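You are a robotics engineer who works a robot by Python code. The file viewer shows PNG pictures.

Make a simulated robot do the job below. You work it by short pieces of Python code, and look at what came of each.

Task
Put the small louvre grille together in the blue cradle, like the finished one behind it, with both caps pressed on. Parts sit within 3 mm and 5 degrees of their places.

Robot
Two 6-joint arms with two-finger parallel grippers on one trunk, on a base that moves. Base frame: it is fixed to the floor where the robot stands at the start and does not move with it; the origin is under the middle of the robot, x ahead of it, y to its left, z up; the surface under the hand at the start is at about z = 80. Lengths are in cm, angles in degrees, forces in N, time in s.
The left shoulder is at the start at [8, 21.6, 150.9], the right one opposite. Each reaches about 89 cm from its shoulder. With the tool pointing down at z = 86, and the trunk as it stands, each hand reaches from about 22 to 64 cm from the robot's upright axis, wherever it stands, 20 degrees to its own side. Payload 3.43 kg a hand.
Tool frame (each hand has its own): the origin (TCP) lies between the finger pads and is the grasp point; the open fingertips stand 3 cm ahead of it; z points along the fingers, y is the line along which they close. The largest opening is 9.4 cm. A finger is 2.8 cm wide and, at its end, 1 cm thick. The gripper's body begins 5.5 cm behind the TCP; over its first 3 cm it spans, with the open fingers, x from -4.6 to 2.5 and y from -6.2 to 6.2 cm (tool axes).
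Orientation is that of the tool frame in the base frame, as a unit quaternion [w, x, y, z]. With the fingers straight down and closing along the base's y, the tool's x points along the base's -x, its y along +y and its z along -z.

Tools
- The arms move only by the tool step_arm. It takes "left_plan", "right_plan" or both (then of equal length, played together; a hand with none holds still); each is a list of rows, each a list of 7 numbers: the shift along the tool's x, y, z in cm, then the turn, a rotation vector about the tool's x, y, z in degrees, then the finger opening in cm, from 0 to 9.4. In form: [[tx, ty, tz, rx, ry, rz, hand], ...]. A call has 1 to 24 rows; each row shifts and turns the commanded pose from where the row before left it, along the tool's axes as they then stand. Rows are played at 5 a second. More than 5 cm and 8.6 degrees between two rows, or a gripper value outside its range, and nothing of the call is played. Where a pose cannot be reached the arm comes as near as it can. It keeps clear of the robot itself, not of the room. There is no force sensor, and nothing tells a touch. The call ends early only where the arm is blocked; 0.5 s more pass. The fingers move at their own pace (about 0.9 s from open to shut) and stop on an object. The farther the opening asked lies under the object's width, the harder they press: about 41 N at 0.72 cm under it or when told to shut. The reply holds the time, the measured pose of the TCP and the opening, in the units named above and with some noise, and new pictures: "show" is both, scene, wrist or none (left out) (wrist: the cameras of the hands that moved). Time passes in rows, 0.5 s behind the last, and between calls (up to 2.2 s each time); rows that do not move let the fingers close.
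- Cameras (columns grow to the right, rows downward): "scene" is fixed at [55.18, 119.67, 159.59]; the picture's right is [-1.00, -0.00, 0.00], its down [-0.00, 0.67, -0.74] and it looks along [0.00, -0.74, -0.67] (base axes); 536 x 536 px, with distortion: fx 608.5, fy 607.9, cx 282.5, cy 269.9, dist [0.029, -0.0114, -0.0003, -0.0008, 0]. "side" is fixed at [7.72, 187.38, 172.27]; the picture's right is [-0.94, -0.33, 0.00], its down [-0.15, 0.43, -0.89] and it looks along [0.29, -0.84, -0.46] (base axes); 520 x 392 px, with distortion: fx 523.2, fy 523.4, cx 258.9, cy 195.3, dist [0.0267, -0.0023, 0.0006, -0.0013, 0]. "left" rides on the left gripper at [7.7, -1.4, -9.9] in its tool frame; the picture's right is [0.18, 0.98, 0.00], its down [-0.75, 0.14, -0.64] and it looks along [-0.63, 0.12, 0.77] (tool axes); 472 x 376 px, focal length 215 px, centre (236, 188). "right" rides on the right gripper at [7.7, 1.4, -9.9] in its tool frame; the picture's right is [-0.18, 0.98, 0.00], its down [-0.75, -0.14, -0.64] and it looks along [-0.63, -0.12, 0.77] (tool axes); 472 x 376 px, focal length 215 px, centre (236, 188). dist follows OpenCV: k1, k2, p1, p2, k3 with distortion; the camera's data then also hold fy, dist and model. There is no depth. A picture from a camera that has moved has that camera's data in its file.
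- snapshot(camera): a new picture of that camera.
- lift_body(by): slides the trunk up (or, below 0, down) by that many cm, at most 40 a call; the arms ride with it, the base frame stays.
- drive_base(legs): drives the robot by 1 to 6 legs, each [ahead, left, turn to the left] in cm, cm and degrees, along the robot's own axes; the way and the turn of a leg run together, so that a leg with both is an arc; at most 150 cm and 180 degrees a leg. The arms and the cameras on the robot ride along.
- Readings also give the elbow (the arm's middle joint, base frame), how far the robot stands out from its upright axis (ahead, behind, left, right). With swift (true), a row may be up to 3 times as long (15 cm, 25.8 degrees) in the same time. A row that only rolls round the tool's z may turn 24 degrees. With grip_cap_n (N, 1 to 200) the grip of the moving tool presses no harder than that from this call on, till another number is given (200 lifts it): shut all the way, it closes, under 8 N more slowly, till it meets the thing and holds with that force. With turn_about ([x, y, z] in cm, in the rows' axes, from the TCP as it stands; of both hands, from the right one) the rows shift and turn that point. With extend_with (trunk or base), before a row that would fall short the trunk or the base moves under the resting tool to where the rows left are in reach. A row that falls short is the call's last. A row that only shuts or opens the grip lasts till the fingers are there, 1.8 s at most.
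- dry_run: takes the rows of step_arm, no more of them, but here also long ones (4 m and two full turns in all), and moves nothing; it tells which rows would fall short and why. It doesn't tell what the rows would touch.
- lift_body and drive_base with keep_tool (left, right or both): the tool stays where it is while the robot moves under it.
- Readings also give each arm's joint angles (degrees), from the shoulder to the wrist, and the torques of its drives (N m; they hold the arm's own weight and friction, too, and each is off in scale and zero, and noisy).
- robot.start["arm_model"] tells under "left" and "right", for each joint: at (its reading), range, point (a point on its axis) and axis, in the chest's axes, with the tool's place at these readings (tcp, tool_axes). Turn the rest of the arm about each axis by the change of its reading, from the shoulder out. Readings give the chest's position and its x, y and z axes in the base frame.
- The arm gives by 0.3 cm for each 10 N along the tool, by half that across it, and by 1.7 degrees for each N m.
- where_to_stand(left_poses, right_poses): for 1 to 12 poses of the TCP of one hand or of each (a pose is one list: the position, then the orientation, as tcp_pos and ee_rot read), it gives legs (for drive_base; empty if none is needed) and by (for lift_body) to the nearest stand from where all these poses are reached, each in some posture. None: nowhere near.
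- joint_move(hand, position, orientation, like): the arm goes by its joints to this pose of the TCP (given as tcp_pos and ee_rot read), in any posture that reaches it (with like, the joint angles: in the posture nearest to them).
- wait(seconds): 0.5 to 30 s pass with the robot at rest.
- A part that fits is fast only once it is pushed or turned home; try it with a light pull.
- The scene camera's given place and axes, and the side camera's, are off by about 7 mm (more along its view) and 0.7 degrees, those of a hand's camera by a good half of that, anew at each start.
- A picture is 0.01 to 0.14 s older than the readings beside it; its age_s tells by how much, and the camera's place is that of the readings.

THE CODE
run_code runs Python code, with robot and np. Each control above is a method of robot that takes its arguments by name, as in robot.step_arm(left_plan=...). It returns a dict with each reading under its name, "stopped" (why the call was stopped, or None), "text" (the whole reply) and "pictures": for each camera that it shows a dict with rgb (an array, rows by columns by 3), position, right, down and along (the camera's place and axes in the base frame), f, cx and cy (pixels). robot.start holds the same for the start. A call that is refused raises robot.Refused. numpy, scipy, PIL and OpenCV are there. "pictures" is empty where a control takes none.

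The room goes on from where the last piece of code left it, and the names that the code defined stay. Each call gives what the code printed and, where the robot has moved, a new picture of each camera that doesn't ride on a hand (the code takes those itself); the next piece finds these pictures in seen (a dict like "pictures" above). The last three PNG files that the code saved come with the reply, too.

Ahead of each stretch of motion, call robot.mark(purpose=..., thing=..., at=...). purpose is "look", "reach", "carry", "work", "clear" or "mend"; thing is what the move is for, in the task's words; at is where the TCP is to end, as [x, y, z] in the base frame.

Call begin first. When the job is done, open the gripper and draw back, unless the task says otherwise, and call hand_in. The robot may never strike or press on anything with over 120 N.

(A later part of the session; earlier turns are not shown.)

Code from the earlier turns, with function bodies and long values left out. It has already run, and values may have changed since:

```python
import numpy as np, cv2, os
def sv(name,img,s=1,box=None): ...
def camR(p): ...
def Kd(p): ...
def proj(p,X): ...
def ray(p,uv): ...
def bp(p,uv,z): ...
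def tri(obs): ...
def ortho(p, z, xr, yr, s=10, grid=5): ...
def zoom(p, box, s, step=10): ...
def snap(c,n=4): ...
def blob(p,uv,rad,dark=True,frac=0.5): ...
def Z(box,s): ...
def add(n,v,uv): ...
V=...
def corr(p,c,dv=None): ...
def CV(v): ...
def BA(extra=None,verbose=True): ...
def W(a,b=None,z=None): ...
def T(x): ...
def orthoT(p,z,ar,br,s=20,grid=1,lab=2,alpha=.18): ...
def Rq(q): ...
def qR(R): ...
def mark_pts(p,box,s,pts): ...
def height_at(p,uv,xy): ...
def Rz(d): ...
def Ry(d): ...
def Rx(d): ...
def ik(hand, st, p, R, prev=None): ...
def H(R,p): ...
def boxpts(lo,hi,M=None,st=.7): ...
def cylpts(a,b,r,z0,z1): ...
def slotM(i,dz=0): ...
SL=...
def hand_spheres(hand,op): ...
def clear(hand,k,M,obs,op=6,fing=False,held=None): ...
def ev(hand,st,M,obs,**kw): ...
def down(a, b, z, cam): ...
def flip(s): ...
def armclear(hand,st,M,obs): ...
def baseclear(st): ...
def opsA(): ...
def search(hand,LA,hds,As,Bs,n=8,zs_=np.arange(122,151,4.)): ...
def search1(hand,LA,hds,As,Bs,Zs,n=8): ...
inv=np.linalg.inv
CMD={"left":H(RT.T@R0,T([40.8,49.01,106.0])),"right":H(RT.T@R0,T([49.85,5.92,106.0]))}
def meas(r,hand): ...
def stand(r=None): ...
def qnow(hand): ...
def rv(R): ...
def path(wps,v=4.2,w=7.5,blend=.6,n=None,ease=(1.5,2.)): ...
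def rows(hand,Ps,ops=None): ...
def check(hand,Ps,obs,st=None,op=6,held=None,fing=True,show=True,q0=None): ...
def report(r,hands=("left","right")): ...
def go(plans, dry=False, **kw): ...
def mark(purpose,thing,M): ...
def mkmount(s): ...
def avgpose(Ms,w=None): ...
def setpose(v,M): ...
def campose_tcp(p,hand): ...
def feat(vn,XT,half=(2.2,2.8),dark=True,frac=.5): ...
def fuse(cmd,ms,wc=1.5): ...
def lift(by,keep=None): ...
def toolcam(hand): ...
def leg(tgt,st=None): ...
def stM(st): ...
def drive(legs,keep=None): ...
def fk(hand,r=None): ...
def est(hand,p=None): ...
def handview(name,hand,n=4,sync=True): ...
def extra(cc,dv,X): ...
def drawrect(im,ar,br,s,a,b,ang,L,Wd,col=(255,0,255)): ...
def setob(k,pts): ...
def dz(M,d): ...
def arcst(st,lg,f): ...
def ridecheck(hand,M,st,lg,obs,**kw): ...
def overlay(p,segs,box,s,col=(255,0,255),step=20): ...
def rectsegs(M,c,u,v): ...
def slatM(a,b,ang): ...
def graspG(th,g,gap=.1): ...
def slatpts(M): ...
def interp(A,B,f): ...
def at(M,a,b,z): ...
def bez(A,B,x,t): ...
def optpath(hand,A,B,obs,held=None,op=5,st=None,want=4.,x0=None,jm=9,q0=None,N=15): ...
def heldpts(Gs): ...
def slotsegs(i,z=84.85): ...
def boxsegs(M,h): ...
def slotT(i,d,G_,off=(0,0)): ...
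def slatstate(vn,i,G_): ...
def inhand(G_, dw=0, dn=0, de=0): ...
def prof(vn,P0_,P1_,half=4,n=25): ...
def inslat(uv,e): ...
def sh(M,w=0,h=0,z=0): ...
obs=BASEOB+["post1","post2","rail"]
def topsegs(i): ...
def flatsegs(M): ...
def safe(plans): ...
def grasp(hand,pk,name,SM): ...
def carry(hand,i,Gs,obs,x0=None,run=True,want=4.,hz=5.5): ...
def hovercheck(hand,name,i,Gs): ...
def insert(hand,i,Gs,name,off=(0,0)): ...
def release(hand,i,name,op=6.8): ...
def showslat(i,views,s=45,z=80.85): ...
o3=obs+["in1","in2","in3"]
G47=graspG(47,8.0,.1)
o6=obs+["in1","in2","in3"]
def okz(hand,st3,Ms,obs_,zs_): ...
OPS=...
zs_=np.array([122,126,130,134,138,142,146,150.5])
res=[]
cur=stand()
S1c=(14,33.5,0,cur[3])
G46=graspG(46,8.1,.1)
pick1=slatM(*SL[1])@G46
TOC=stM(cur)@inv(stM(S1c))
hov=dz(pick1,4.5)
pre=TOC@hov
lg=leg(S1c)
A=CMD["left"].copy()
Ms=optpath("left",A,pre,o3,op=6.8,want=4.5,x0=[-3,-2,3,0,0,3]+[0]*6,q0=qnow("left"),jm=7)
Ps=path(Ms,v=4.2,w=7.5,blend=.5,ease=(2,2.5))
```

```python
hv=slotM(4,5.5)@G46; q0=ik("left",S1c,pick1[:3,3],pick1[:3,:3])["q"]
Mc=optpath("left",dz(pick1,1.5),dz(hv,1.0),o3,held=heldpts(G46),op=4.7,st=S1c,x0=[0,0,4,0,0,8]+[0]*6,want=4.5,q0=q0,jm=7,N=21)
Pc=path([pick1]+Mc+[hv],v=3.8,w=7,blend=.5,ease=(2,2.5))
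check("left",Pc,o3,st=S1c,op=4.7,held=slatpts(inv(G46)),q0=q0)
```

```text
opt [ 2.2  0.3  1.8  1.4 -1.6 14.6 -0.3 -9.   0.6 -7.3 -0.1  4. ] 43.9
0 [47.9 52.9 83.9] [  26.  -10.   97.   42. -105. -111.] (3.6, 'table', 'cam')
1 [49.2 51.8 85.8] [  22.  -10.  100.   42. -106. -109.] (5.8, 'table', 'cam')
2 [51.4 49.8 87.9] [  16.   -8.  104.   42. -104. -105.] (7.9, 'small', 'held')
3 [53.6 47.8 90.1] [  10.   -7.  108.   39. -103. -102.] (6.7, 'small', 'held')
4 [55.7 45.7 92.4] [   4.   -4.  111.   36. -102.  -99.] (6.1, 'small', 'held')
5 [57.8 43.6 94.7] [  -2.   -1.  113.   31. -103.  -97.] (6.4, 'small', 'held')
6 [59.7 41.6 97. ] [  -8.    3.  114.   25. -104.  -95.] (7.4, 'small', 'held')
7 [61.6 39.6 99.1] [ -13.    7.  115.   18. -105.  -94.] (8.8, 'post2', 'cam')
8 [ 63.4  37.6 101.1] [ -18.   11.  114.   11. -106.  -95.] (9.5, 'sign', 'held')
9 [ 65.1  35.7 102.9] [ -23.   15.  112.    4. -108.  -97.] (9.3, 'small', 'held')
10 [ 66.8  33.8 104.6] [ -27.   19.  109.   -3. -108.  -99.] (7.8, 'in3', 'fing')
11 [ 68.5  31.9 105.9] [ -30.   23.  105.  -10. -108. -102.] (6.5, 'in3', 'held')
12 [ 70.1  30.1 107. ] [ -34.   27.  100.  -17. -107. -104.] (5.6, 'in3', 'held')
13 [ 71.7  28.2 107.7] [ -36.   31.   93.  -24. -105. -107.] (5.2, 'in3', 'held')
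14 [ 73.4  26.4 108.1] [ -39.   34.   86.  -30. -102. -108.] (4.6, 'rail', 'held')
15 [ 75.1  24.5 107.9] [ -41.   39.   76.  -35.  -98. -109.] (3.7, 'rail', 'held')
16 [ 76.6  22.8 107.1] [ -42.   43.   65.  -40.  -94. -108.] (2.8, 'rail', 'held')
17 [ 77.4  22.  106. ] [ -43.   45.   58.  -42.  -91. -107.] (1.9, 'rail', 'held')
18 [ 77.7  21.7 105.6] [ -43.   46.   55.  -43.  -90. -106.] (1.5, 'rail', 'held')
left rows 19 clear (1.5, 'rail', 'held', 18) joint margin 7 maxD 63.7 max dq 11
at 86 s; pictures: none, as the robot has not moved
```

```python
mark("reach","slat",pick1)
r=go({"left":(Ps,6.8)})
r=drive([lg]); print(r["text"].split("\n")[-1])
p=handview("L29","left")
sv("a.png",overlay(p,flatsegs(slatM(*SL[1])),(150,10,330,190),6))
```

```text
left T [52.89 50.21 87.78] meas-cmd [-0.23  0.09  0.09] [ 0.03 -0.03  0.22] grip 6.81 q [  26.6  -11.2  104.3   43.5 -110.9 -106.8]
t 90.2 stand [ 14.73  43.52 -20.42 140.15]
left T [47.36 53.29 87.73] meas-cmd [0. 0. 0.] [0. 0. 0.] grip 6.81 q [  26.6  -11.2  104.2   43.5 -110.9 -106.8]
right T [ 43.71 -18.99  91.32] meas-cmd [0. 0. 0.] [0. 0. 0.] grip 9.42 q [  55.1    5.1  104.6    0.1 -109.8   -0.7]
t 91.9 stand [ 13.76  33.79   0.09 140.26]
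[7.76, 35.55, 10.5] [38.4, 37.9, 40.5, 57.9]
chest axes: [[0.9826, 0.1855, 0.0003], [-0.1855, 0.9826, -0.0015], [-0.0006, 0.0014, 1.0]]
left est [47.37 53.38 87.74] spread [[-0.01, -0.09, -0.01], [0.11, 0.12, 0.02], [-0.15, -0.04, -0.02]] [[0.05, -0.11, 0.1], [-0.07, 0.06, -0.11], [0.03, 0.07, 0.01]]
L29 est-cmd [0.01 0.09 0.01] [-0.05  0.11 -0.1 ]
at 92 s; pictures: scene, side, a.png
```

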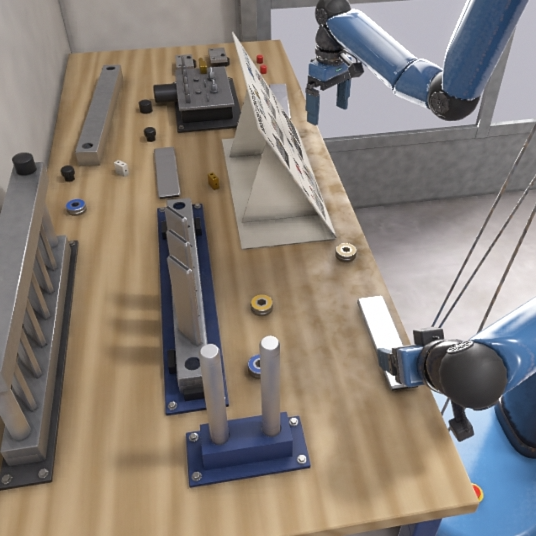

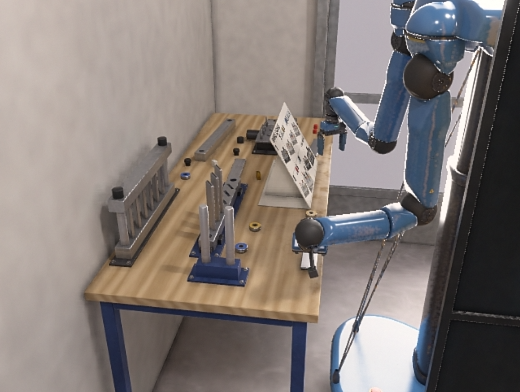

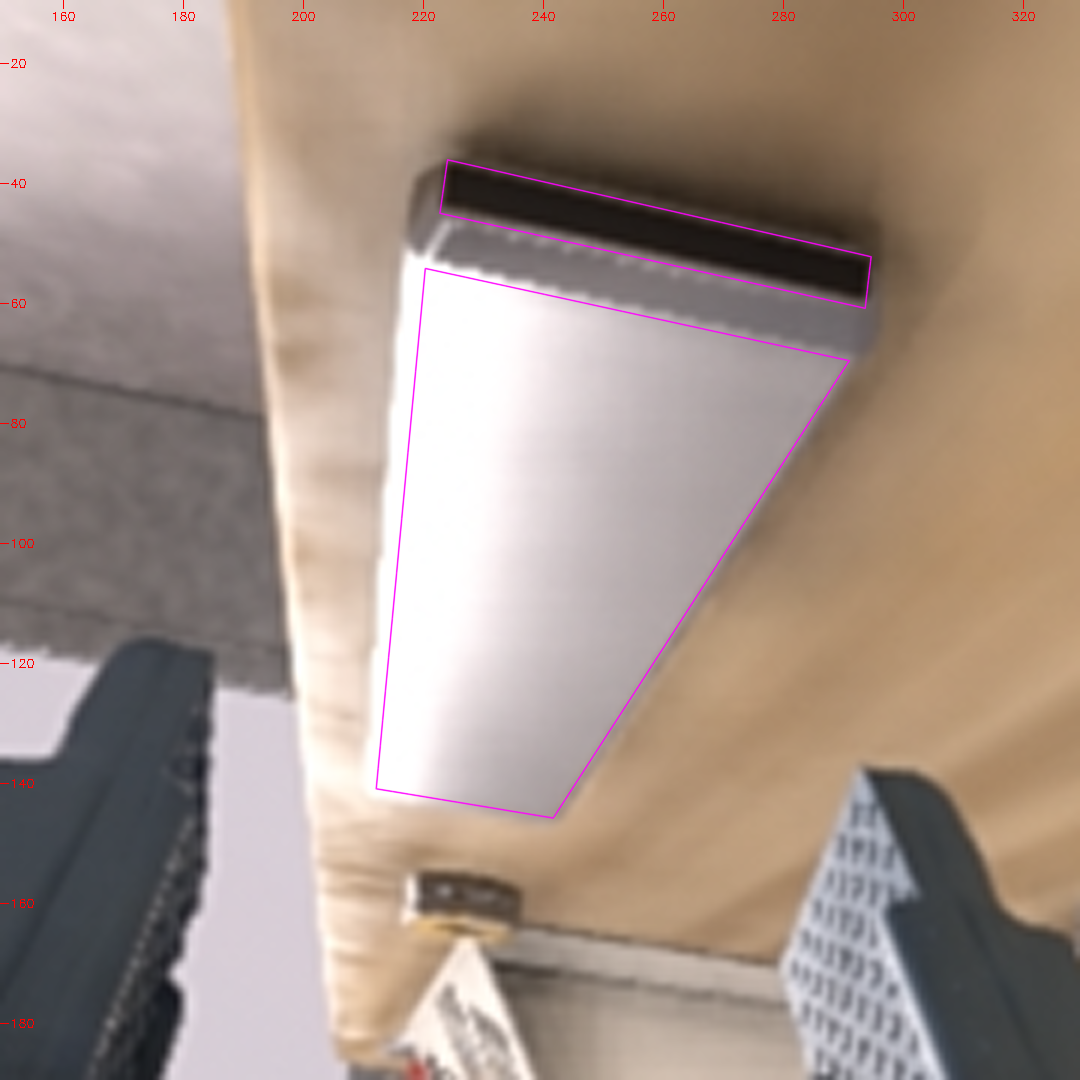

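```python
SL[1]=(47.62,43.8,-90); pick1=slatM(*SL[1])@G46
def grasp(hand,pk,name,SM):
    d=np.linalg.norm(pk[:3,3]-CMD[hand][:3,3]); n=3 if d<3.2 else 4
    Ps=path([CMD[hand],pk],n=n,ease=(.5,2)); pl={hand:(Ps+[pk,pk],list(np.linspace(6.6,5.8,n))+[5.8,0])}
    safe(pl); r=go(pl); print(r[hand+"_joint torques"])
    p=handview(name,hand)
    print("corner",(V[name]["tcp"]@[1.4,0,3,1])[:3].round(2))
    Gs=inv(SM)@V[name]["tcp"]; print(Gs.round(3))
    box=(160,90,320,220) if hand=="left" else (152,90,312,220)
    sv("a.png",overlay(p,flatsegs(SM),box,8)); return Gs
Gs=grasp("left",pick1,"L30",slatM(*SL[1]))
```

```text
left T [47.6  52.92 83.18] meas-cmd [-0.02 -0.17 -0.01] [ 0.19 -0.    0.24] grip 4.7 q [  26.   -10.    94.9   41.9 -104.5 -112.3]
t 93.9 stand [ 13.82  33.46   0.05 140.22]
[0.38, 5.9, 1.62, 5.81, 0.68, -0.08, -0.29]
left est [47.61 52.91 83.2 ] spread [[-0.02, 0.01, -0.02], [0.05, 0.02, 0.06], [-0.05, -0.03, -0.05]] [[0.09, 0.01, 0.07], [-0.08, 0.04, -0.05], [-0.02, -0.06, -0.03]]
L30 est-cmd [-0.01 -0.17  0.01] [ 0.1  -0.01  0.16]
corner [47.62 51.73 80.11]
[[-0.696 -0.003  0.718 -9.111]
 [-0.002  1.     0.002 -0.005]
 [-0.718  0.    -0.696  2.755]
 [ 0.     0.     0.     1.   ]]
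at 94 s; pictures: scene, side, a.png
```

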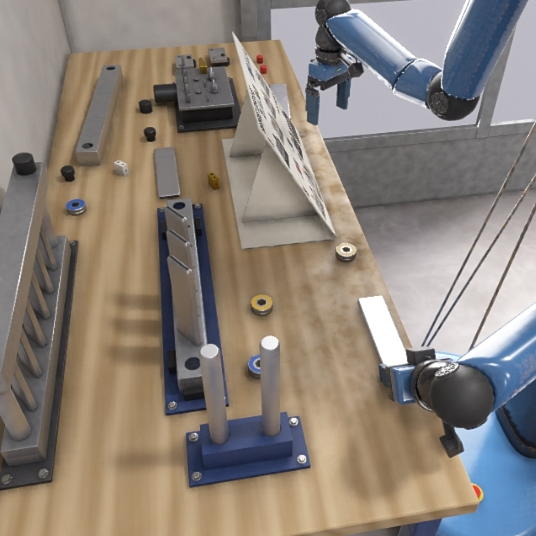

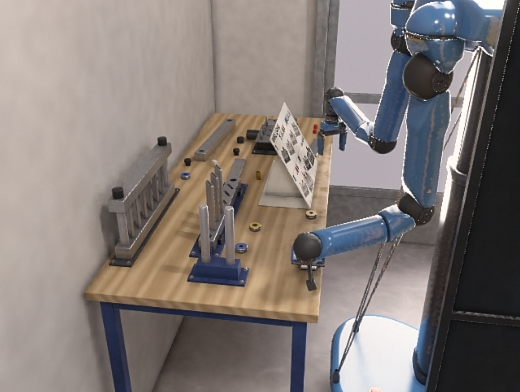

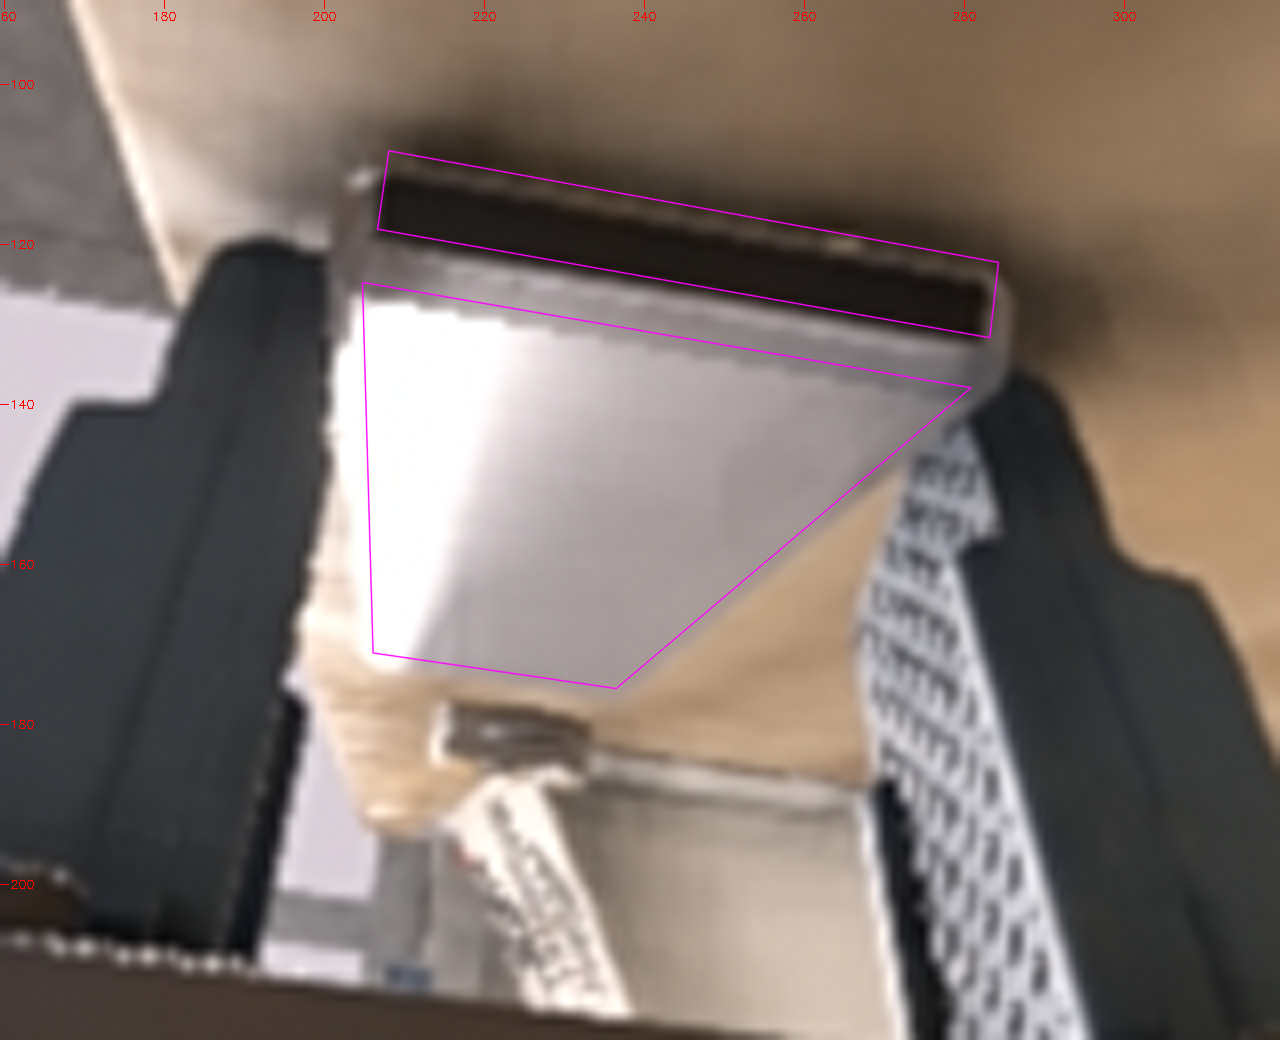

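```python
Gs=H(np.eye(3),[0,0,-.07])@inhand(Gs,dn=.09)
A=CMD["left"].copy(); hv=slotM(4,5.5)@Gs
Mc=optpath("left",dz(A,1.5),dz(hv,1.0),o3,held=heldpts(Gs),op=4.7,x0=[2.2,0.3,1.8,1.4,-1.6,14.6,-0.3,-9.,0.6,-7.3,-0.1,4.],want=4.5,q0=qnow("left"),jm=7,N=21)
Ps=path([A]+Mc+[hv],v=3.6,w=7,blend=.5,ease=(2,2.5))
check("left",Ps,o3,op=4.7,held=slatpts(inv(Gs)),show=False)
safe({"left":(Ps+[slotM(4,3)@Gs,slotM(4,-.3)@Gs],0)})
mark("carry","slat",slotM(4)@Gs)
r=go({"left":(Ps,0)}); print(r["left_joint torques"])
M=hovercheck("left","L31",4,Gs)
print(ev("left",stand(),slotM(4,-.1)@Gs,o3))
V["D31"]=dict(snap("side"),cam="side"); V["S31"]=dict(snap("scene"),cam="scene")
sv("b.png",zoom(CV("S31"),(150,10,330,220),5,20))
```

```text
opt [ 2.1  0.3  1.7  1.4 -1.6 14.6 -0.  -8.9  0.4 -6.8 -0.2  3.7] 43.6
left rows 19 clear (1.5, 'rail', 'held', 18) joint margin 7 maxD 63.9 max dq 11
left T [ 77.56  21.78 105.31] meas-cmd [-0.13  0.01 -0.09] [-0.19 -0.08  0.04] grip 4.7 q [ -43.4   45.9   55.   -43.1  -89.6 -105.5]
t 98.2 stand [ 13.85  33.45   0.05 140.22]
[0.3, 22.22, 1.76, 7.0, -0.79, 0.48, -0.22]
left est [ 77.65  21.65 105.34] spread [[-0.09, 0.13, -0.03], [0.16, -0.12, 0.02], [-0.1, -0.02, 0.02]] [[0.06, -0.04, 0.06], [-0.05, 0.06, -0.1], [-0.02, -0.04, 0.06]]
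L31 est-cmd [-0.04 -0.12 -0.06] [-0.25 -0.04 -0.02]
slat tip [79.87 23.11 86.24] top [ 79.86  23.2  106.24] slot [79.9  23.32] tilt [-0.25 -0.04 -0.02]
next slot seen off by [ 0.07 -0.09] [0.95 4.73]
{'q': array([-43.,  46.,  44., -44., -82., -99.]), 'D': np.float64(65.8), 'marg': 33, 'cl': (2.1, 'sign', 'box'), 'el': array([ 43.,  35., 118.])}
at 98 s; pictures: scene, side, a.png, b.png
```

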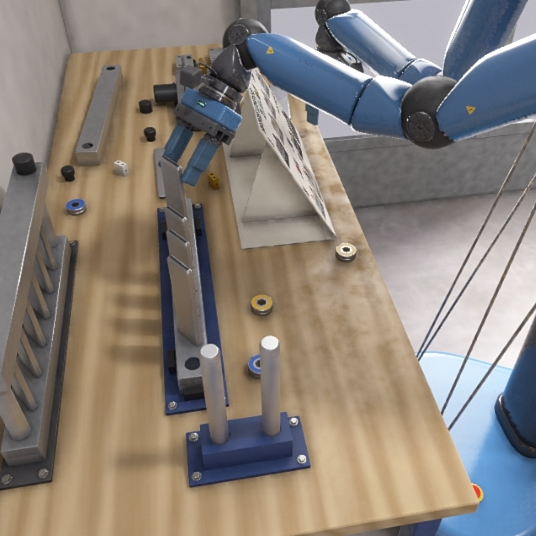

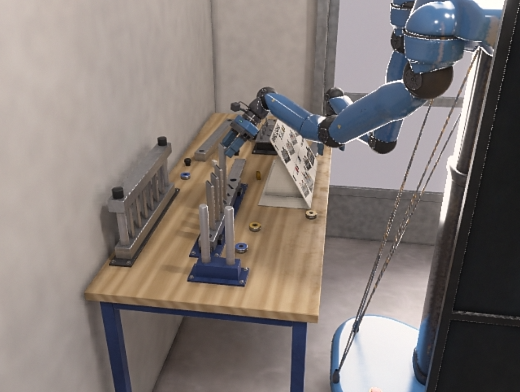

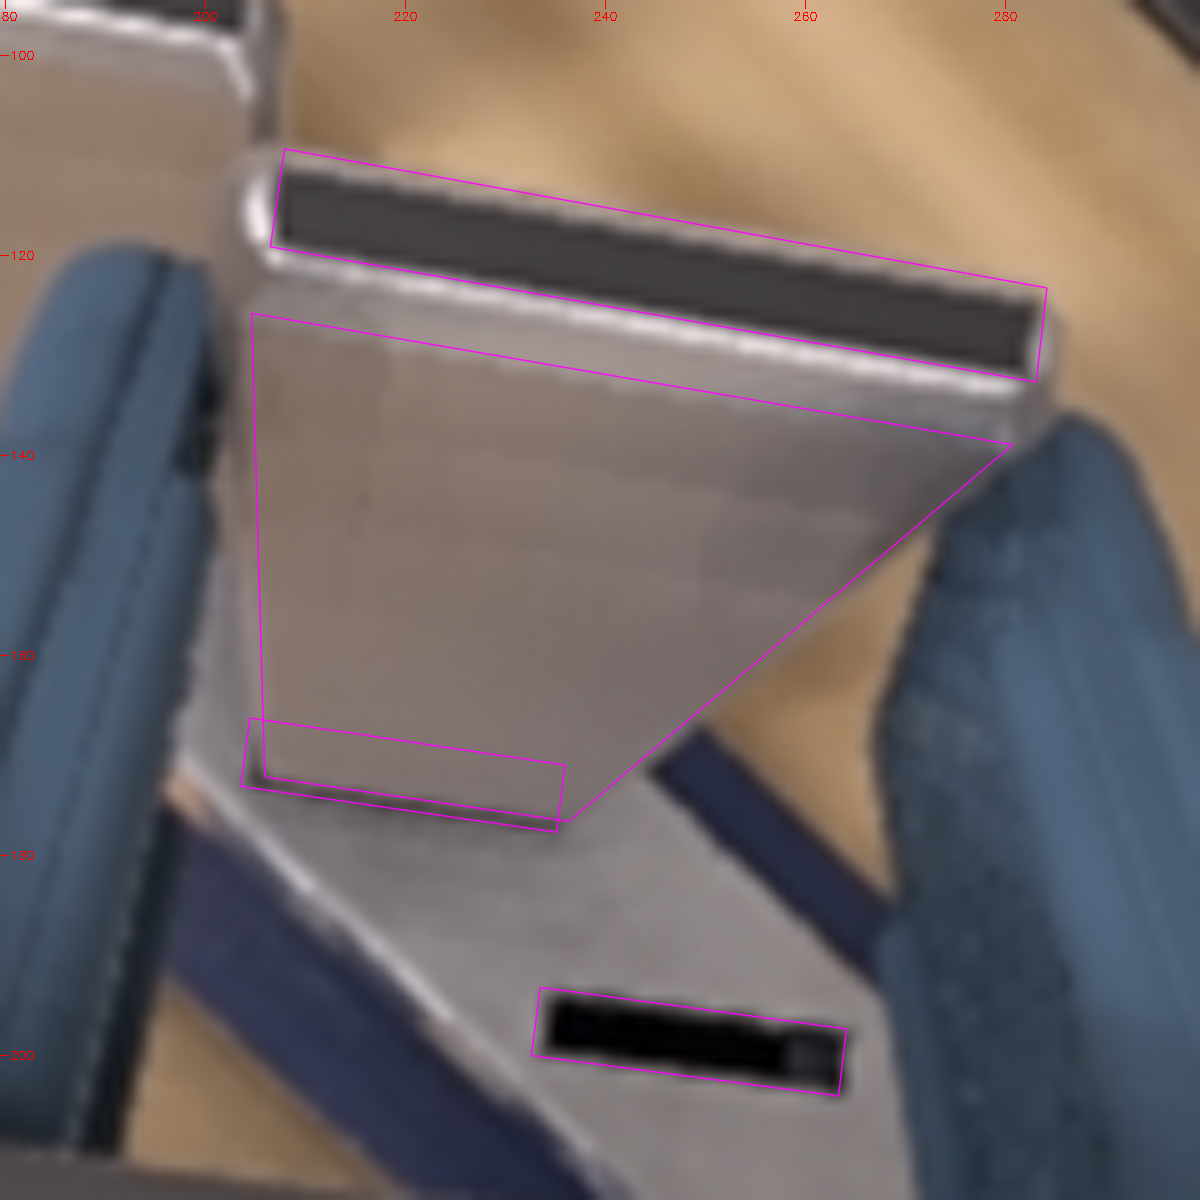

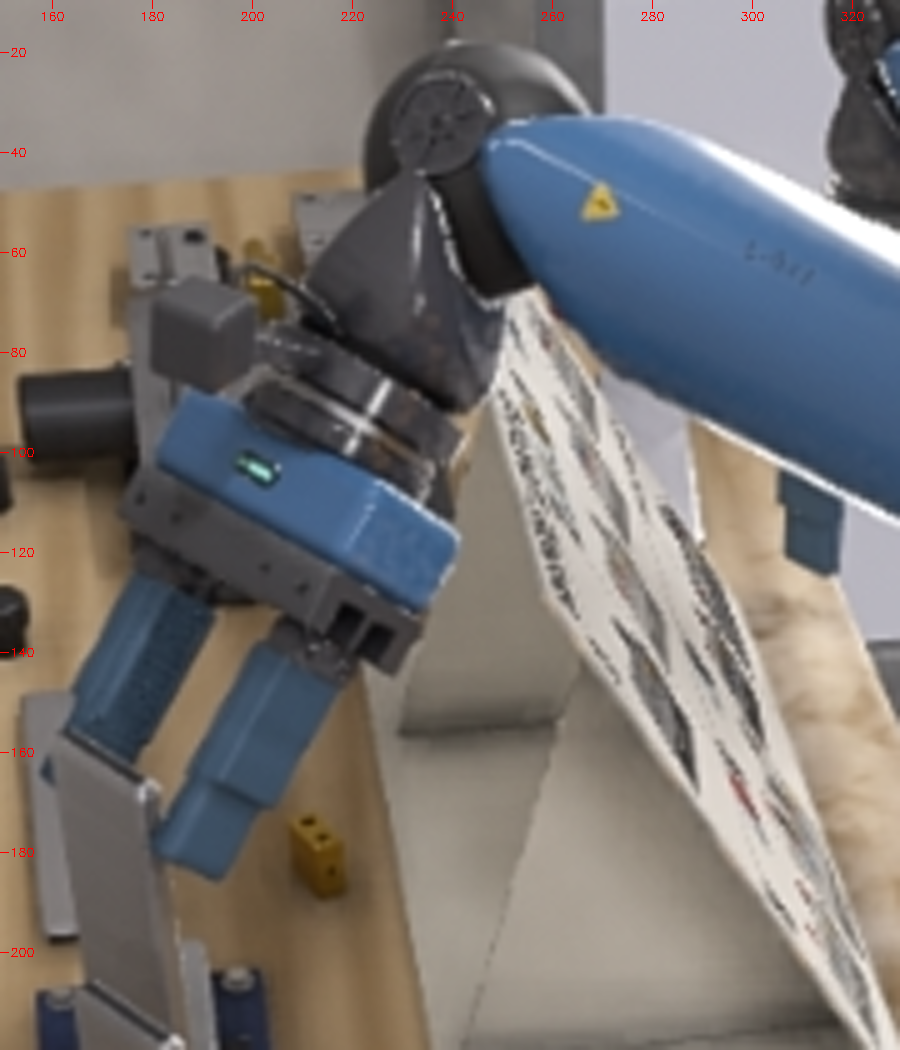

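```python
ok=insert("left",4,Gs,"L32",off=(.05,-.08)); print(ok)
if ok:
    A=CMD["left"].copy(); check("left",path([A,sh(A,0,-.5,2),sh(A,0,-2.0,4.6)],v=2.2,blend=.4,ease=(1,1.5)),o3,op=6.8,show=False)
    release("left",4,"L33")
```

```text
left T [ 77.75  21.83 102.87] meas-cmd [ 0.01  0.13 -0.03] [0.29 0.13 0.02] grip 4.7 q [ -43.4   46.3   49.7  -43.5  -86.4 -102.6]
t 99.5 stand [ 13.85  33.44   0.05 140.22]
[0.41, 22.45, 1.71, 6.77, -0.95, 0.6, -0.18]
left est [ 77.75  21.73 102.89] spread [[-0.0, 0.1, -0.02], [0.05, -0.02, 0.03], [-0.07, -0.12, -0.01]] [[0.02, -0.0, 0.02], [-0.08, 0.0, -0.01], [0.09, -0.0, -0.01]]
left T [77.82 21.72 99.86] meas-cmd [0.08 0.03 0.08] [0.42 0.05 0.04] grip 4.7 q [-43.4  46.9  43.2 -44.  -82.  -98.4]
t 100.6 stand [ 13.83  33.46   0.05 140.23]
[0.25, 23.02, 1.53, 7.14, -0.82, 0.45, -0.22]
left est [77.81 21.67 99.91] spread [[0.02, 0.06, -0.05], [0.03, -0.0, 0.03], [-0.07, -0.08, 0.03]] [[0.07, 0.07, -0.01], [-0.03, -0.05, 0.05], [-0.06, -0.03, -0.07]]
L32 est-cmd [ 0.06 -0.03  0.13] [ 0.35 -0.02  0.05]
slat tip [80.02 23.33 80.82] top [ 80.01  23.21 100.82] slot [79.9  23.32] tilt [ 0.35 -0.02  0.05]
True
left rows 4 clear (1.9, 'sign', 'box', 0) joint margin 25 maxD 65.5 max dq 4
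left T [ 75.98  20.64 104.47] meas-cmd [-0.13  0.09  0.09] [0.25 0.12 0.12] grip 6.81 q [ -45.4   45.1   54.7  -43.8  -90.4 -103.7]
t 102.4 stand [ 13.85  33.44   0.05 140.22]
left est [ 76.    20.55 104.43] spread [[-0.02, 0.09, 0.04], [0.11, -0.02, -0.03], [-0.12, -0.1, -0.01]] [[-0.02, 0.02, 0.07], [-0.0, 0.07, -0.02], [0.03, -0.12, -0.06]]
L33 est-cmd [-0.11  0.    0.06] [0.27 0.11 0.05]
at 102 s; pictures: scene, side, a.png
```

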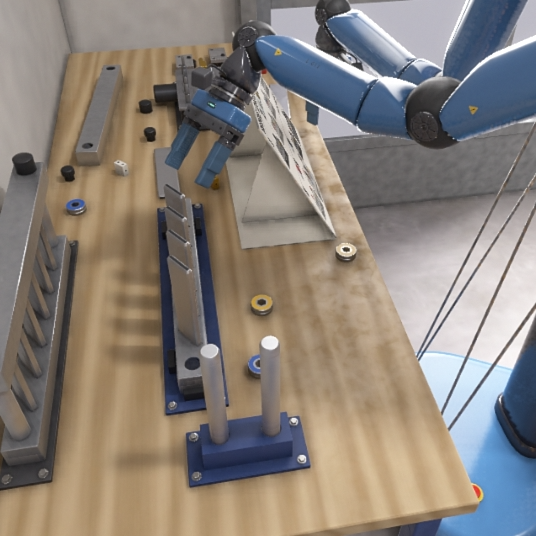

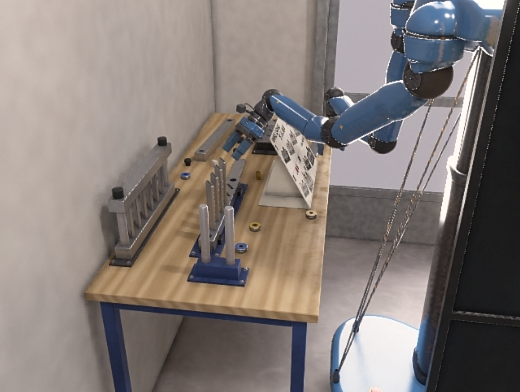

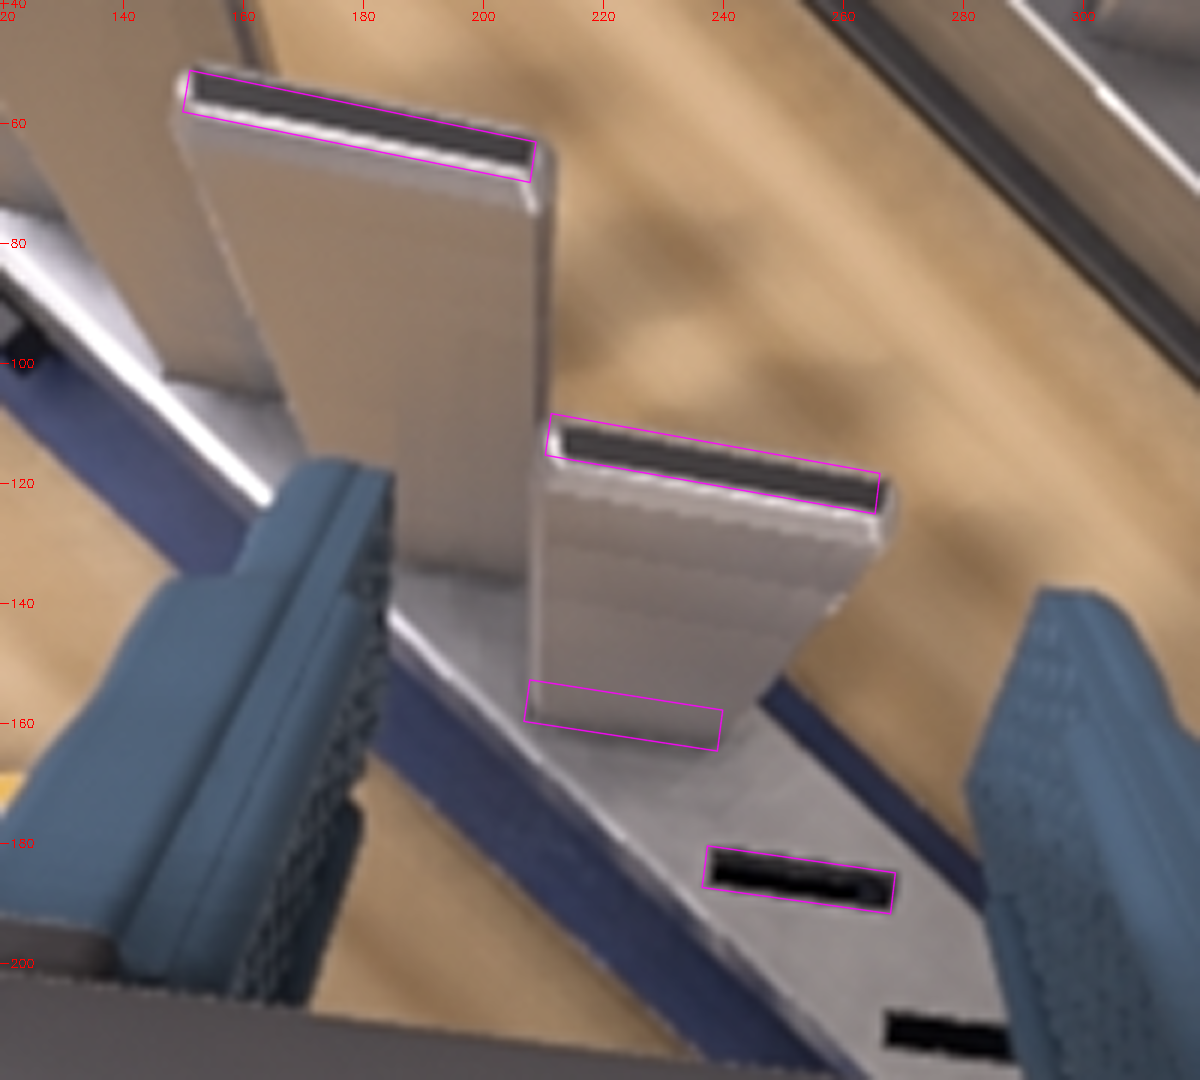

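```python
o4=obs+["in1","in2","in3","in4"]
cur=stand(); stT=cur[:3]+(150.7,)
PO={1:np.array([76.92,60.28]),2:np.array([69.74,60.31])}
HL=np.array([79.85,46.82]); HR=np.array([79.98,5.78])
for nm,M in [("p1 hov",down(*PO[1],108.5,90)),("p1",down(*PO[1],100,90)),("hole hov",down(*HL,106.2,90)),("hole",down(*HL,100,90)),("p2 hov",down(*PO[2],107.5,90)),("p2",down(*PO[2],100,90)),("p2 up",down(*PO[2],106.2,90))]:
    print(nm,ev("left",stT,M,o4,op=4.5))
A=dz(CMD["left"],150.7-cur[3])
Ms=optpath("left",A,down(*PO[1],109,90),o4,op=5,st=stT,want=4,q0=qnow("left"),jm=6)
check("left",path(Ms),o4,st=stT,op=5)
```

```text
p1 hov {'q': array([   5.,   35.,   72.,   -0., -107.,  -95.]), 'D': np.float64(59.5), 'marg': 8, 'cl': (10.4, 'post1', 'body'), 'el': array([ 46.,  57., 123.])}
p1 {'q': array([  5.,  34.,  58.,  -0., -92., -95.]), 'D': np.float64(63.1), 'marg': 23, 'cl': (1.9, 'post1', 'body'), 'el': array([ 45.,  57., 123.])}
hole hov {'q': array([ -8.,  41.,  57.,  -0., -98., -82.]), 'D': np.float64(63.4), 'marg': 17, 'cl': (10.8, 'in1', 'body'), 'el': array([ 48.,  51., 126.])}
hole {'q': array([ -8.,  43.,  43.,  -0., -86., -82.]), 'D': np.float64(66.0), 'marg': 29, 'cl': (4.8, 'in1', 'body'), 'el': array([ 49.,  51., 127.])}
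p2 hov {'q': array([   6.,   23.,   90.,   -0., -113.,  -96.]), 'D': np.float64(53.3), 'marg': 2, 'cl': (9.4, 'post2', 'body'), 'el': array([ 39.,  57., 119.])}
p2 {'q': array([   6.,   21.,   80.,   -0., -101.,  -96.]), 'D': np.float64(56.9), 'marg': 14, 'cl': (1.9, 'post2', 'body'), 'el': array([ 38.,  57., 118.])}
p2 up {'q': array([   6.,   22.,   89.,   -0., -111.,  -96.]), 'D': np.float64(53.9), 'marg': 4, 'cl': (8.1, 'post2', 'body'), 'el': array([ 39.,  57., 119.])}
opt [ 0.8 -0.3 -0.5  0.1 -0.5  1.1  0.5 -0.2  0.1  0.9 -0.2  0.1] 32.5
0 [ 76.1  21.9 114.7] [ -44.   44.   57.  -42.  -91. -104.] (11.3, 'in4', 'fing')
1 [ 76.3  25.4 114.1] [ -40.   41.   63.  -39.  -94. -103.] (10.5, 'in4', 'fing')
2 [ 76.5  29.3 113.5] [ -36.   39.   68.  -34.  -97. -103.] (10.0, 'in3', 'fing')
3 [ 76.7  33.1 113. ] [ -32.   37.   72.  -30. -100. -102.] (9.4, 'in3', 'fing')
4 [ 76.7  37.  112.5] [ -27.   35.   75.  -26. -102. -101.] (8.9, 'in2', 'fing')
5 [ 76.8  40.9 112.1] [ -22.   34.   78.  -22. -105. -100.] (8.5, 'in1', 'fing')
6 [ 76.8  44.8 111.6] [ -17.   33.   79.  -17. -106.  -99.] (8.0, 'in1', 'fing')
7 [ 76.8  48.7 111. ] [ -11.   33.   79.  -13. -107.  -98.] (8.4, 'in1', 'fing')
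8 [ 76.9  52.5 110.5] [  -6.   33.   78.   -8. -108.  -97.] (6.7, 'post1', 'fing')
9 [ 76.9  56.4 109.8] [  -0.   34.   76.   -4. -108.  -96.] (4.4, 'post1', 'fing')
10 [ 76.9  59.3 109.2] [   4.   35.   73.   -1. -108.  -96.] (3.4, 'post1', 'fing')
11 [ 76.9  60.3 109. ] [   5.   35.   72.    0. -108.  -95.] (3.3, 'post1', 'fing')
left rows 12 clear (3.3, 'post1', 'fing', 11) joint margin 7 maxD 63.4 max dq 6
at 102 s; pictures: none, as the robot has not moved
```

```python
mark("reach","post",down(*PO[1],100,90))
r=lift(10.4)
CMD["left"]=est("left")
Ms=optpath("left",CMD["left"],down(*PO[1],108.5,90),o4,op=5,want=4,q0=qnow("left"),jm=6,x0=[0.8,-0.3,-0.5,0.1,-0.5,1.5]+[0]*6)
Ps=path(Ms,ease=(1.5,2.5)); check("left",Ps,o4,op=5,show=False)
safe({"left":(Ps+[down(*PO[1],100,90)],5)})
r=go({"left":(Ps,np.linspace(6.8,5,len(Ps)))})
p=handview("L34","left")
def circ(c,r,z,n=24,M=None):
    t=np.linspace(0,2*np.pi,n+1); P=np.c_[c[0]+r*np.cos(t),c[1]+r*np.sin(t),np.full(n+1,z)]
    if M is not None: P=P@M[:3,:3].T+M[:3,3]
    return list(zip(P[:-1],P[1:]))
segs=[]
for k in(1,2): segs+=circ(PO[k],1.0,103.2)+circ(PO[k],1.2,85.6)
sv("a.png",overlay(p,segs,(80,10,330,220),5))
```

```text
left T [ 75.98  20.38 114.65] meas-cmd [-0.03 -0.17 -0.18] [-0.02  0.02  0.07] grip 6.81 q [ -45.4   45.2   54.5  -43.8  -90.4 -103.7]
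right T [ 43.67 -19.14 101.6 ] meas-cmd [-0.04 -0.15 -0.12] [ 0.19 -0.12 -0.11] grip 9.42 q [  55.2    5.1  104.7    0.1 -110.    -0.7]
t 104.3 stand [ 13.97  33.5    0.05 150.58]
left est [ 76.03  20.43 114.68] spread [[-0.05, -0.04, -0.03], [0.07, -0.01, -0.02], [-0.02, 0.07, 0.08]] [[-0.01, 0.01, 0.07], [-0.07, 0.03, -0.02], [0.11, -0.05, -0.06]]
opt [ 0.9 -0.2 -0.7 -0.5 -1.1  2.1  0.5 -0.   0.   1.2 -0.4  0.2] 32.7
left rows 12 clear (2.9, 'post1', 'fing', 11) joint margin 6 maxD 63.4 max dq 6
left T [ 76.99  60.37 108.51] meas-cmd [0.07 0.09 0.01] [ 0.09  0.07 -0.21] grip 5.45 q [   5.5   35.5   71.8    0.  -107.3  -95.8]
t 107.5 stand [ 13.97  33.53   0.05 150.58]
left est [ 77.07  60.45 108.6 ] spread [[-0.08, -0.08, -0.09], [0.03, 0.08, 0.05], [0.07, 0.0, 0.06]] [[0.08, 0.07, 0.04], [-0.08, -0.06, -0.04], [-0.0, -0.0, -0.0]]
L34 est-cmd [0.15 0.17 0.1 ] [ 0.    0.01 -0.25]
at 107 s; pictures: scene, side, a.png
```

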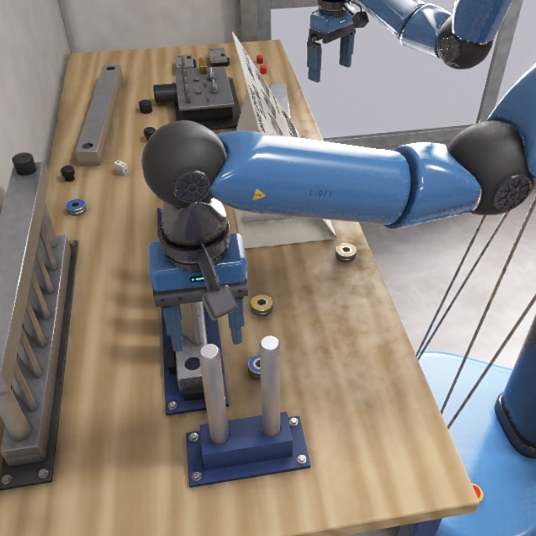

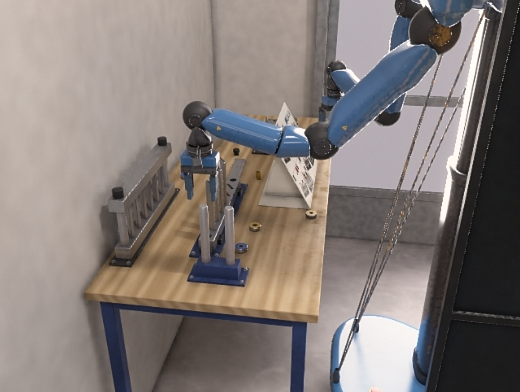

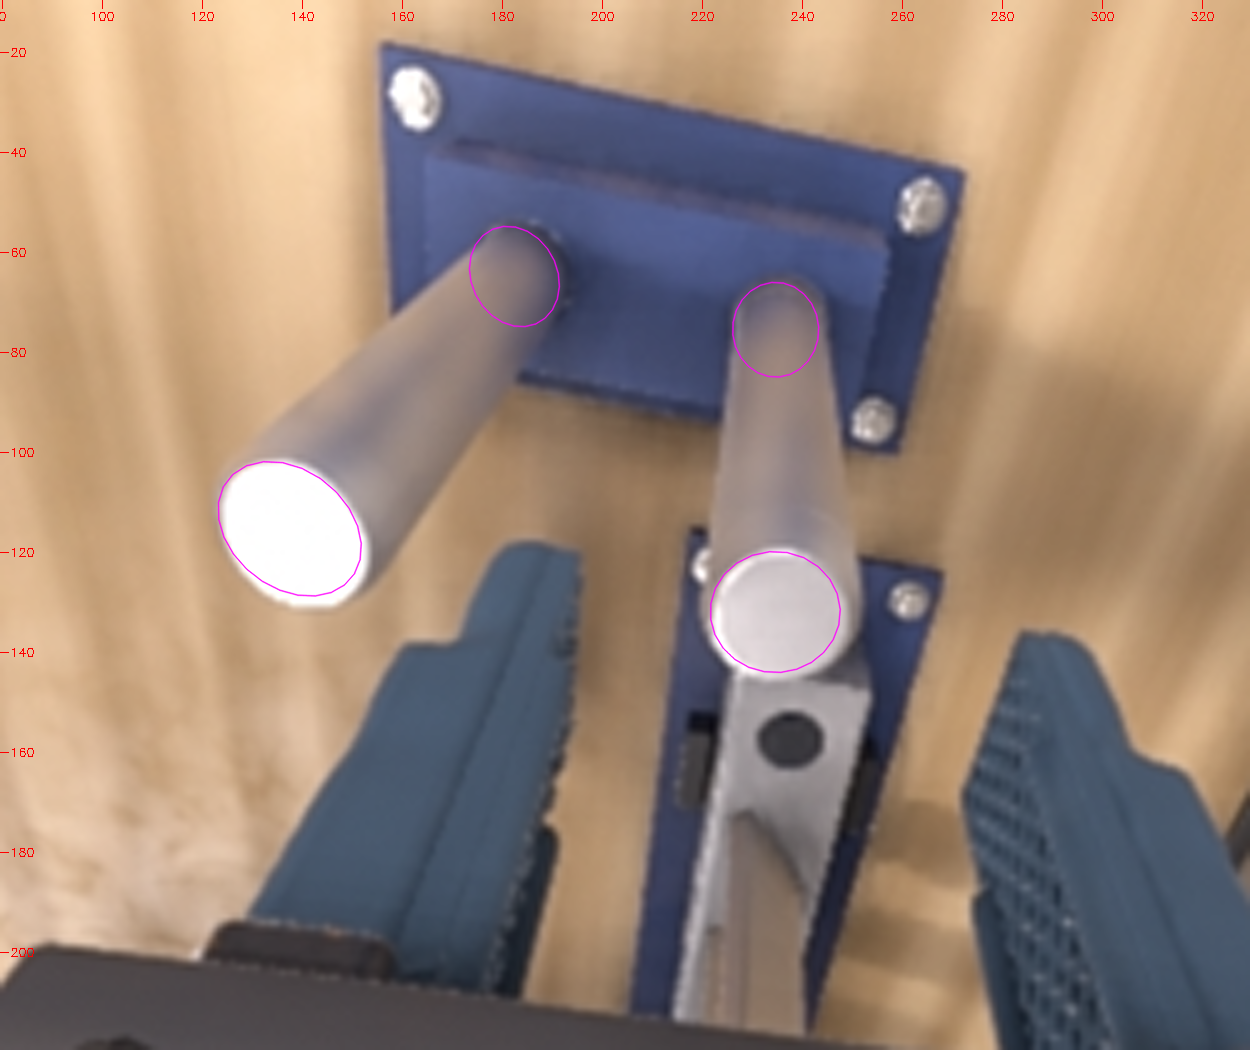

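```python
import inspect
p=snap("scene",2); sv("s.png",zoom(p,(0,0,536,536),2,50)); 
sv("a.png",overlay(CV("L34"),circ(PO[1],1.2,103.2)+circ(PO[2],1.2,103.2)+circ((79.85,46.82),1.25,84.85),(0,0,472,376),2))
```

```text
at 107 s; pictures: s.png, a.png
```

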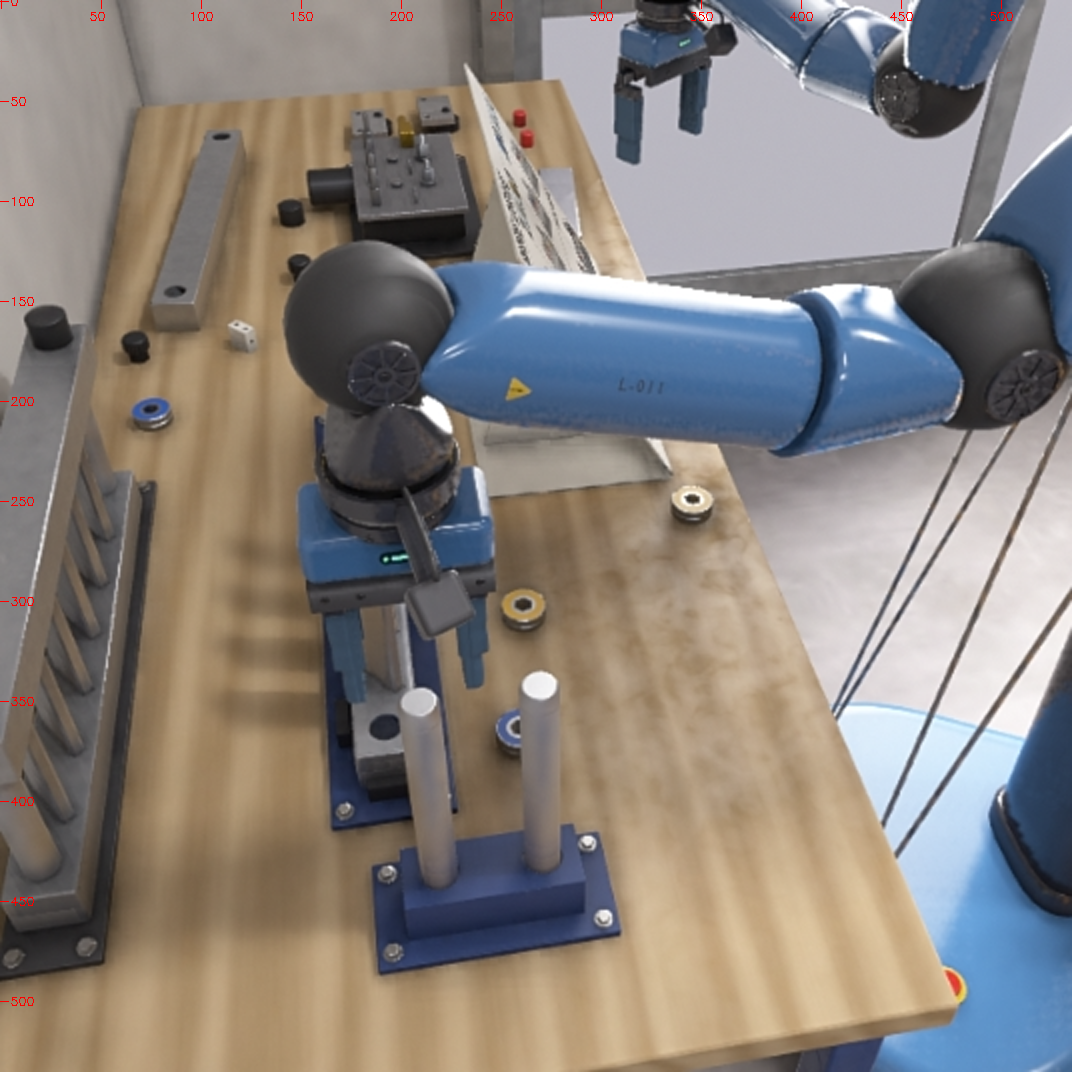

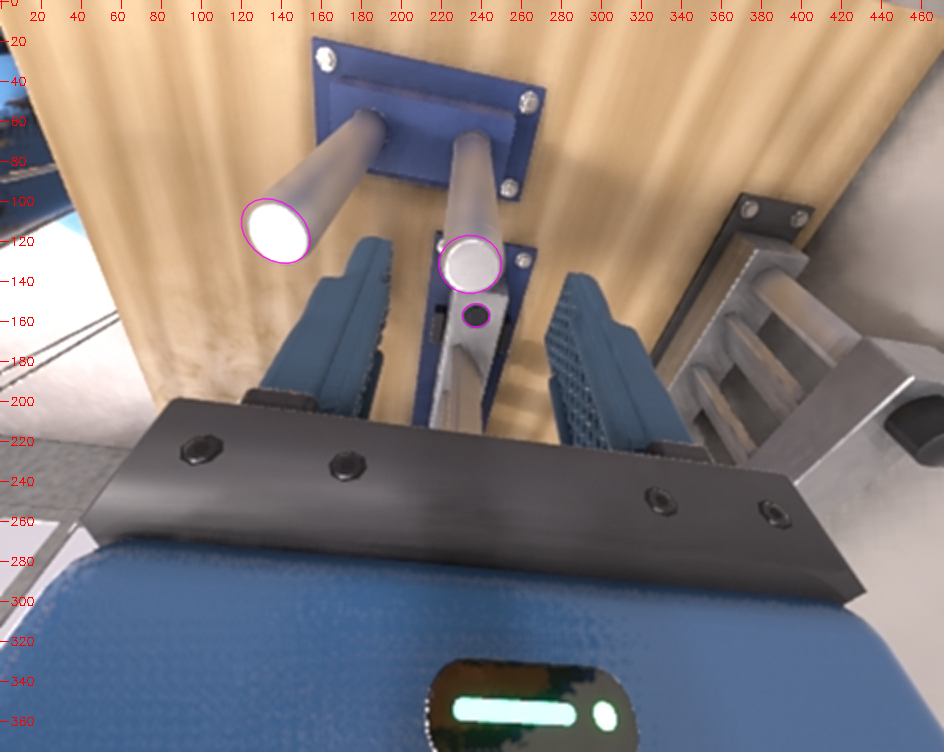

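```python
print(list(V.keys()))
def rectsign(p,s=22):
    bs=np.linspace(18,-29,47*s); ts=np.linspace(1.03,-.03,32*s)
    Bm,Tm=np.meshgrid(bs,ts)
    X=np.stack([49.5+(64.6-49.5)*Tm,Bm,80+26.3*Tm],-1).reshape(-1,3)
    uv=proj(p,W(X)).reshape(len(ts),len(bs),2).astype(np.float32)
    return cv2.remap(p["rgb"],uv[...,0],uv[...,1],cv2.INTER_CUBIC)
for v in V:
    p=CV(v); X=np.array([[50,16,80.5],[50,-27,80.5],[64.6,16,106.3],[64.6,-27,106.3],[57,-5,93]]); uv=proj(p,W(X)); h,w=p["rgb"].shape[:2]
    print(v,((uv>0).all(1)&(uv<[w,h]).all(1)).astype(int),T(p["position"]).round(0))
```

```text
['scene', 'side', 'L0', 'R0', 'L1', 'R1', 'L2', 'L3', 'L4', 'L5', 'S5', 'D5', 'L6', 'S6', 'L7', 'S7', 'L8', 'S8', 'D8', 'L9', 'L10', 'L11', 'L12', 'S12', 'L13', 'S13', 'D13', 'L14', 'S14', 'L15', 'L16', 'L17', 'S17', 'L18', 'S18', 'L19', 'L20', 'L21', 'L22', 'L23', 'S23', 'L24', 'L25', 'L26', 'L27', 'L28', 'L29', 'L30', 'L31', 'D31', 'S31', 'L32', 'L33', 'L34']
scene [1 1 1 1 1] [ 76. 107. 159.]
side [1 1 1 1 1] [ 42. 183. 172.]
L0 [1 0 0 0 0] [ 42.  41. 116.]
R0 [1 1 0 1 1] [ 43.  -0. 116.]
L1 [1 1 0 0 1] [ 56.  53. 108.]
R1 [0 0 0 0 0] [ 18. -50. 112.]
L2 [1 1 0 0 0] [ 56.  53. 101.]
L3 [1 1 0 0 0] [56. 53. 94.]
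L4 [1 1 0 0 1] [ 61.  42. 103.]
L5 [0 1 0 0 1] [79. 34. 99.]
S5 [1 1 1 1 1] [ 76. 107. 159.]
D5 [1 1 1 1 1] [ 42. 183. 172.]
L6 [0 1 0 0 0] [78. 33. 95.]
S6 [1 1 1 1 1] [ 76. 107. 159.]
L7 [0 1 0 1 1] [87. 43. 99.]
S7 [1 1 1 1 1] [ 76. 107. 159.]
L8 [0 1 0 1 1] [88. 46. 86.]
S8 [1 1 1 1 1] [ 76. 107. 159.]
D8 [1 1 1 1 1] [ 42. 183. 172.]
L9 [0 1 0 1 1] [92. 45. 87.]
L10 [0 1 0 1 1] [92. 45. 85.]
L11 [0 1 0 1 1] [91. 46. 92.]
L12 [0 0 0 0 0] [ 75.  40. 117.]
S12 [1 1 1 1 1] [ 76. 107. 159.]
L13 [0 0 0 0 0] [ 75.  40. 115.]
S13 [1 1 1 1 1] [ 76. 107. 159.]
D13 [1 1 1 1 1] [ 42. 183. 172.]
L14 [0 0 0 0 0] [ 75.  40. 115.]
S14 [1 1 1 1 1] [ 76. 107. 159.]
L15 [0 0 0 0 0] [ 75.  40. 115.]
L16 [0 0 0 0 0] [ 75.  40. 114.]
L17 [0 0 0 0 0] [ 75.  40. 111.]
S17 [1 1 1 1 1] [ 76. 107. 159.]
L18 [0 0 0 0 0] [ 74.  39. 116.]
S18 [1 1 1 1 1] [ 76. 107. 159.]
L19 [0 1 0 1 0] [89. 23. 88.]
L20 [0 1 0 1 0] [89. 23. 85.]
L21 [0 0 0 0 0] [ 75.  34. 117.]
L22 [0 0 0 0 0] [ 75.  34. 111.]
L23 [0 0 0 0 0] [ 73.  32. 116.]
S23 [1 1 1 1 1] [ 76. 107. 159.]
L24 [0 1 1 1 1] [89. 73. 88.]
L25 [0 1 1 1 1] [89. 73. 85.]
L26 [0 0 0 0 0] [ 75.  28. 117.]
L27 [0 0 0 0 0] [ 75.  28. 112.]
L28 [1 0 0 0 0] [ 73.  26. 116.]
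L29 [1 1 1 1 1] [46. 66. 90.]
L30 [1 1 1 1 1] [46. 65. 85.]
L31 [1 0 0 0 0] [ 75.  22. 117.]
D31 [1 1 1 1 1] [ 42. 183. 172.]
S31 [1 1 1 1 1] [ 76. 107. 159.]
L32 [0 0 0 0 0] [ 75.  22. 112.]
L33 [1 0 0 0 0] [ 74.  21. 117.]
L34 [1 1 1 0 1] [ 76.  68. 119.]
at 107 s; pictures: none, as the robot has not moved
```

```python
sv("a.png",rectsign(CV("R0"))); sv("b.png",rectsign(CV("side"))); sv("c.png",zoom(snap("right",3),(0,0,472,376),2,50))
```

```text
at 107 s; pictures: a.png, b.png, c.png
```

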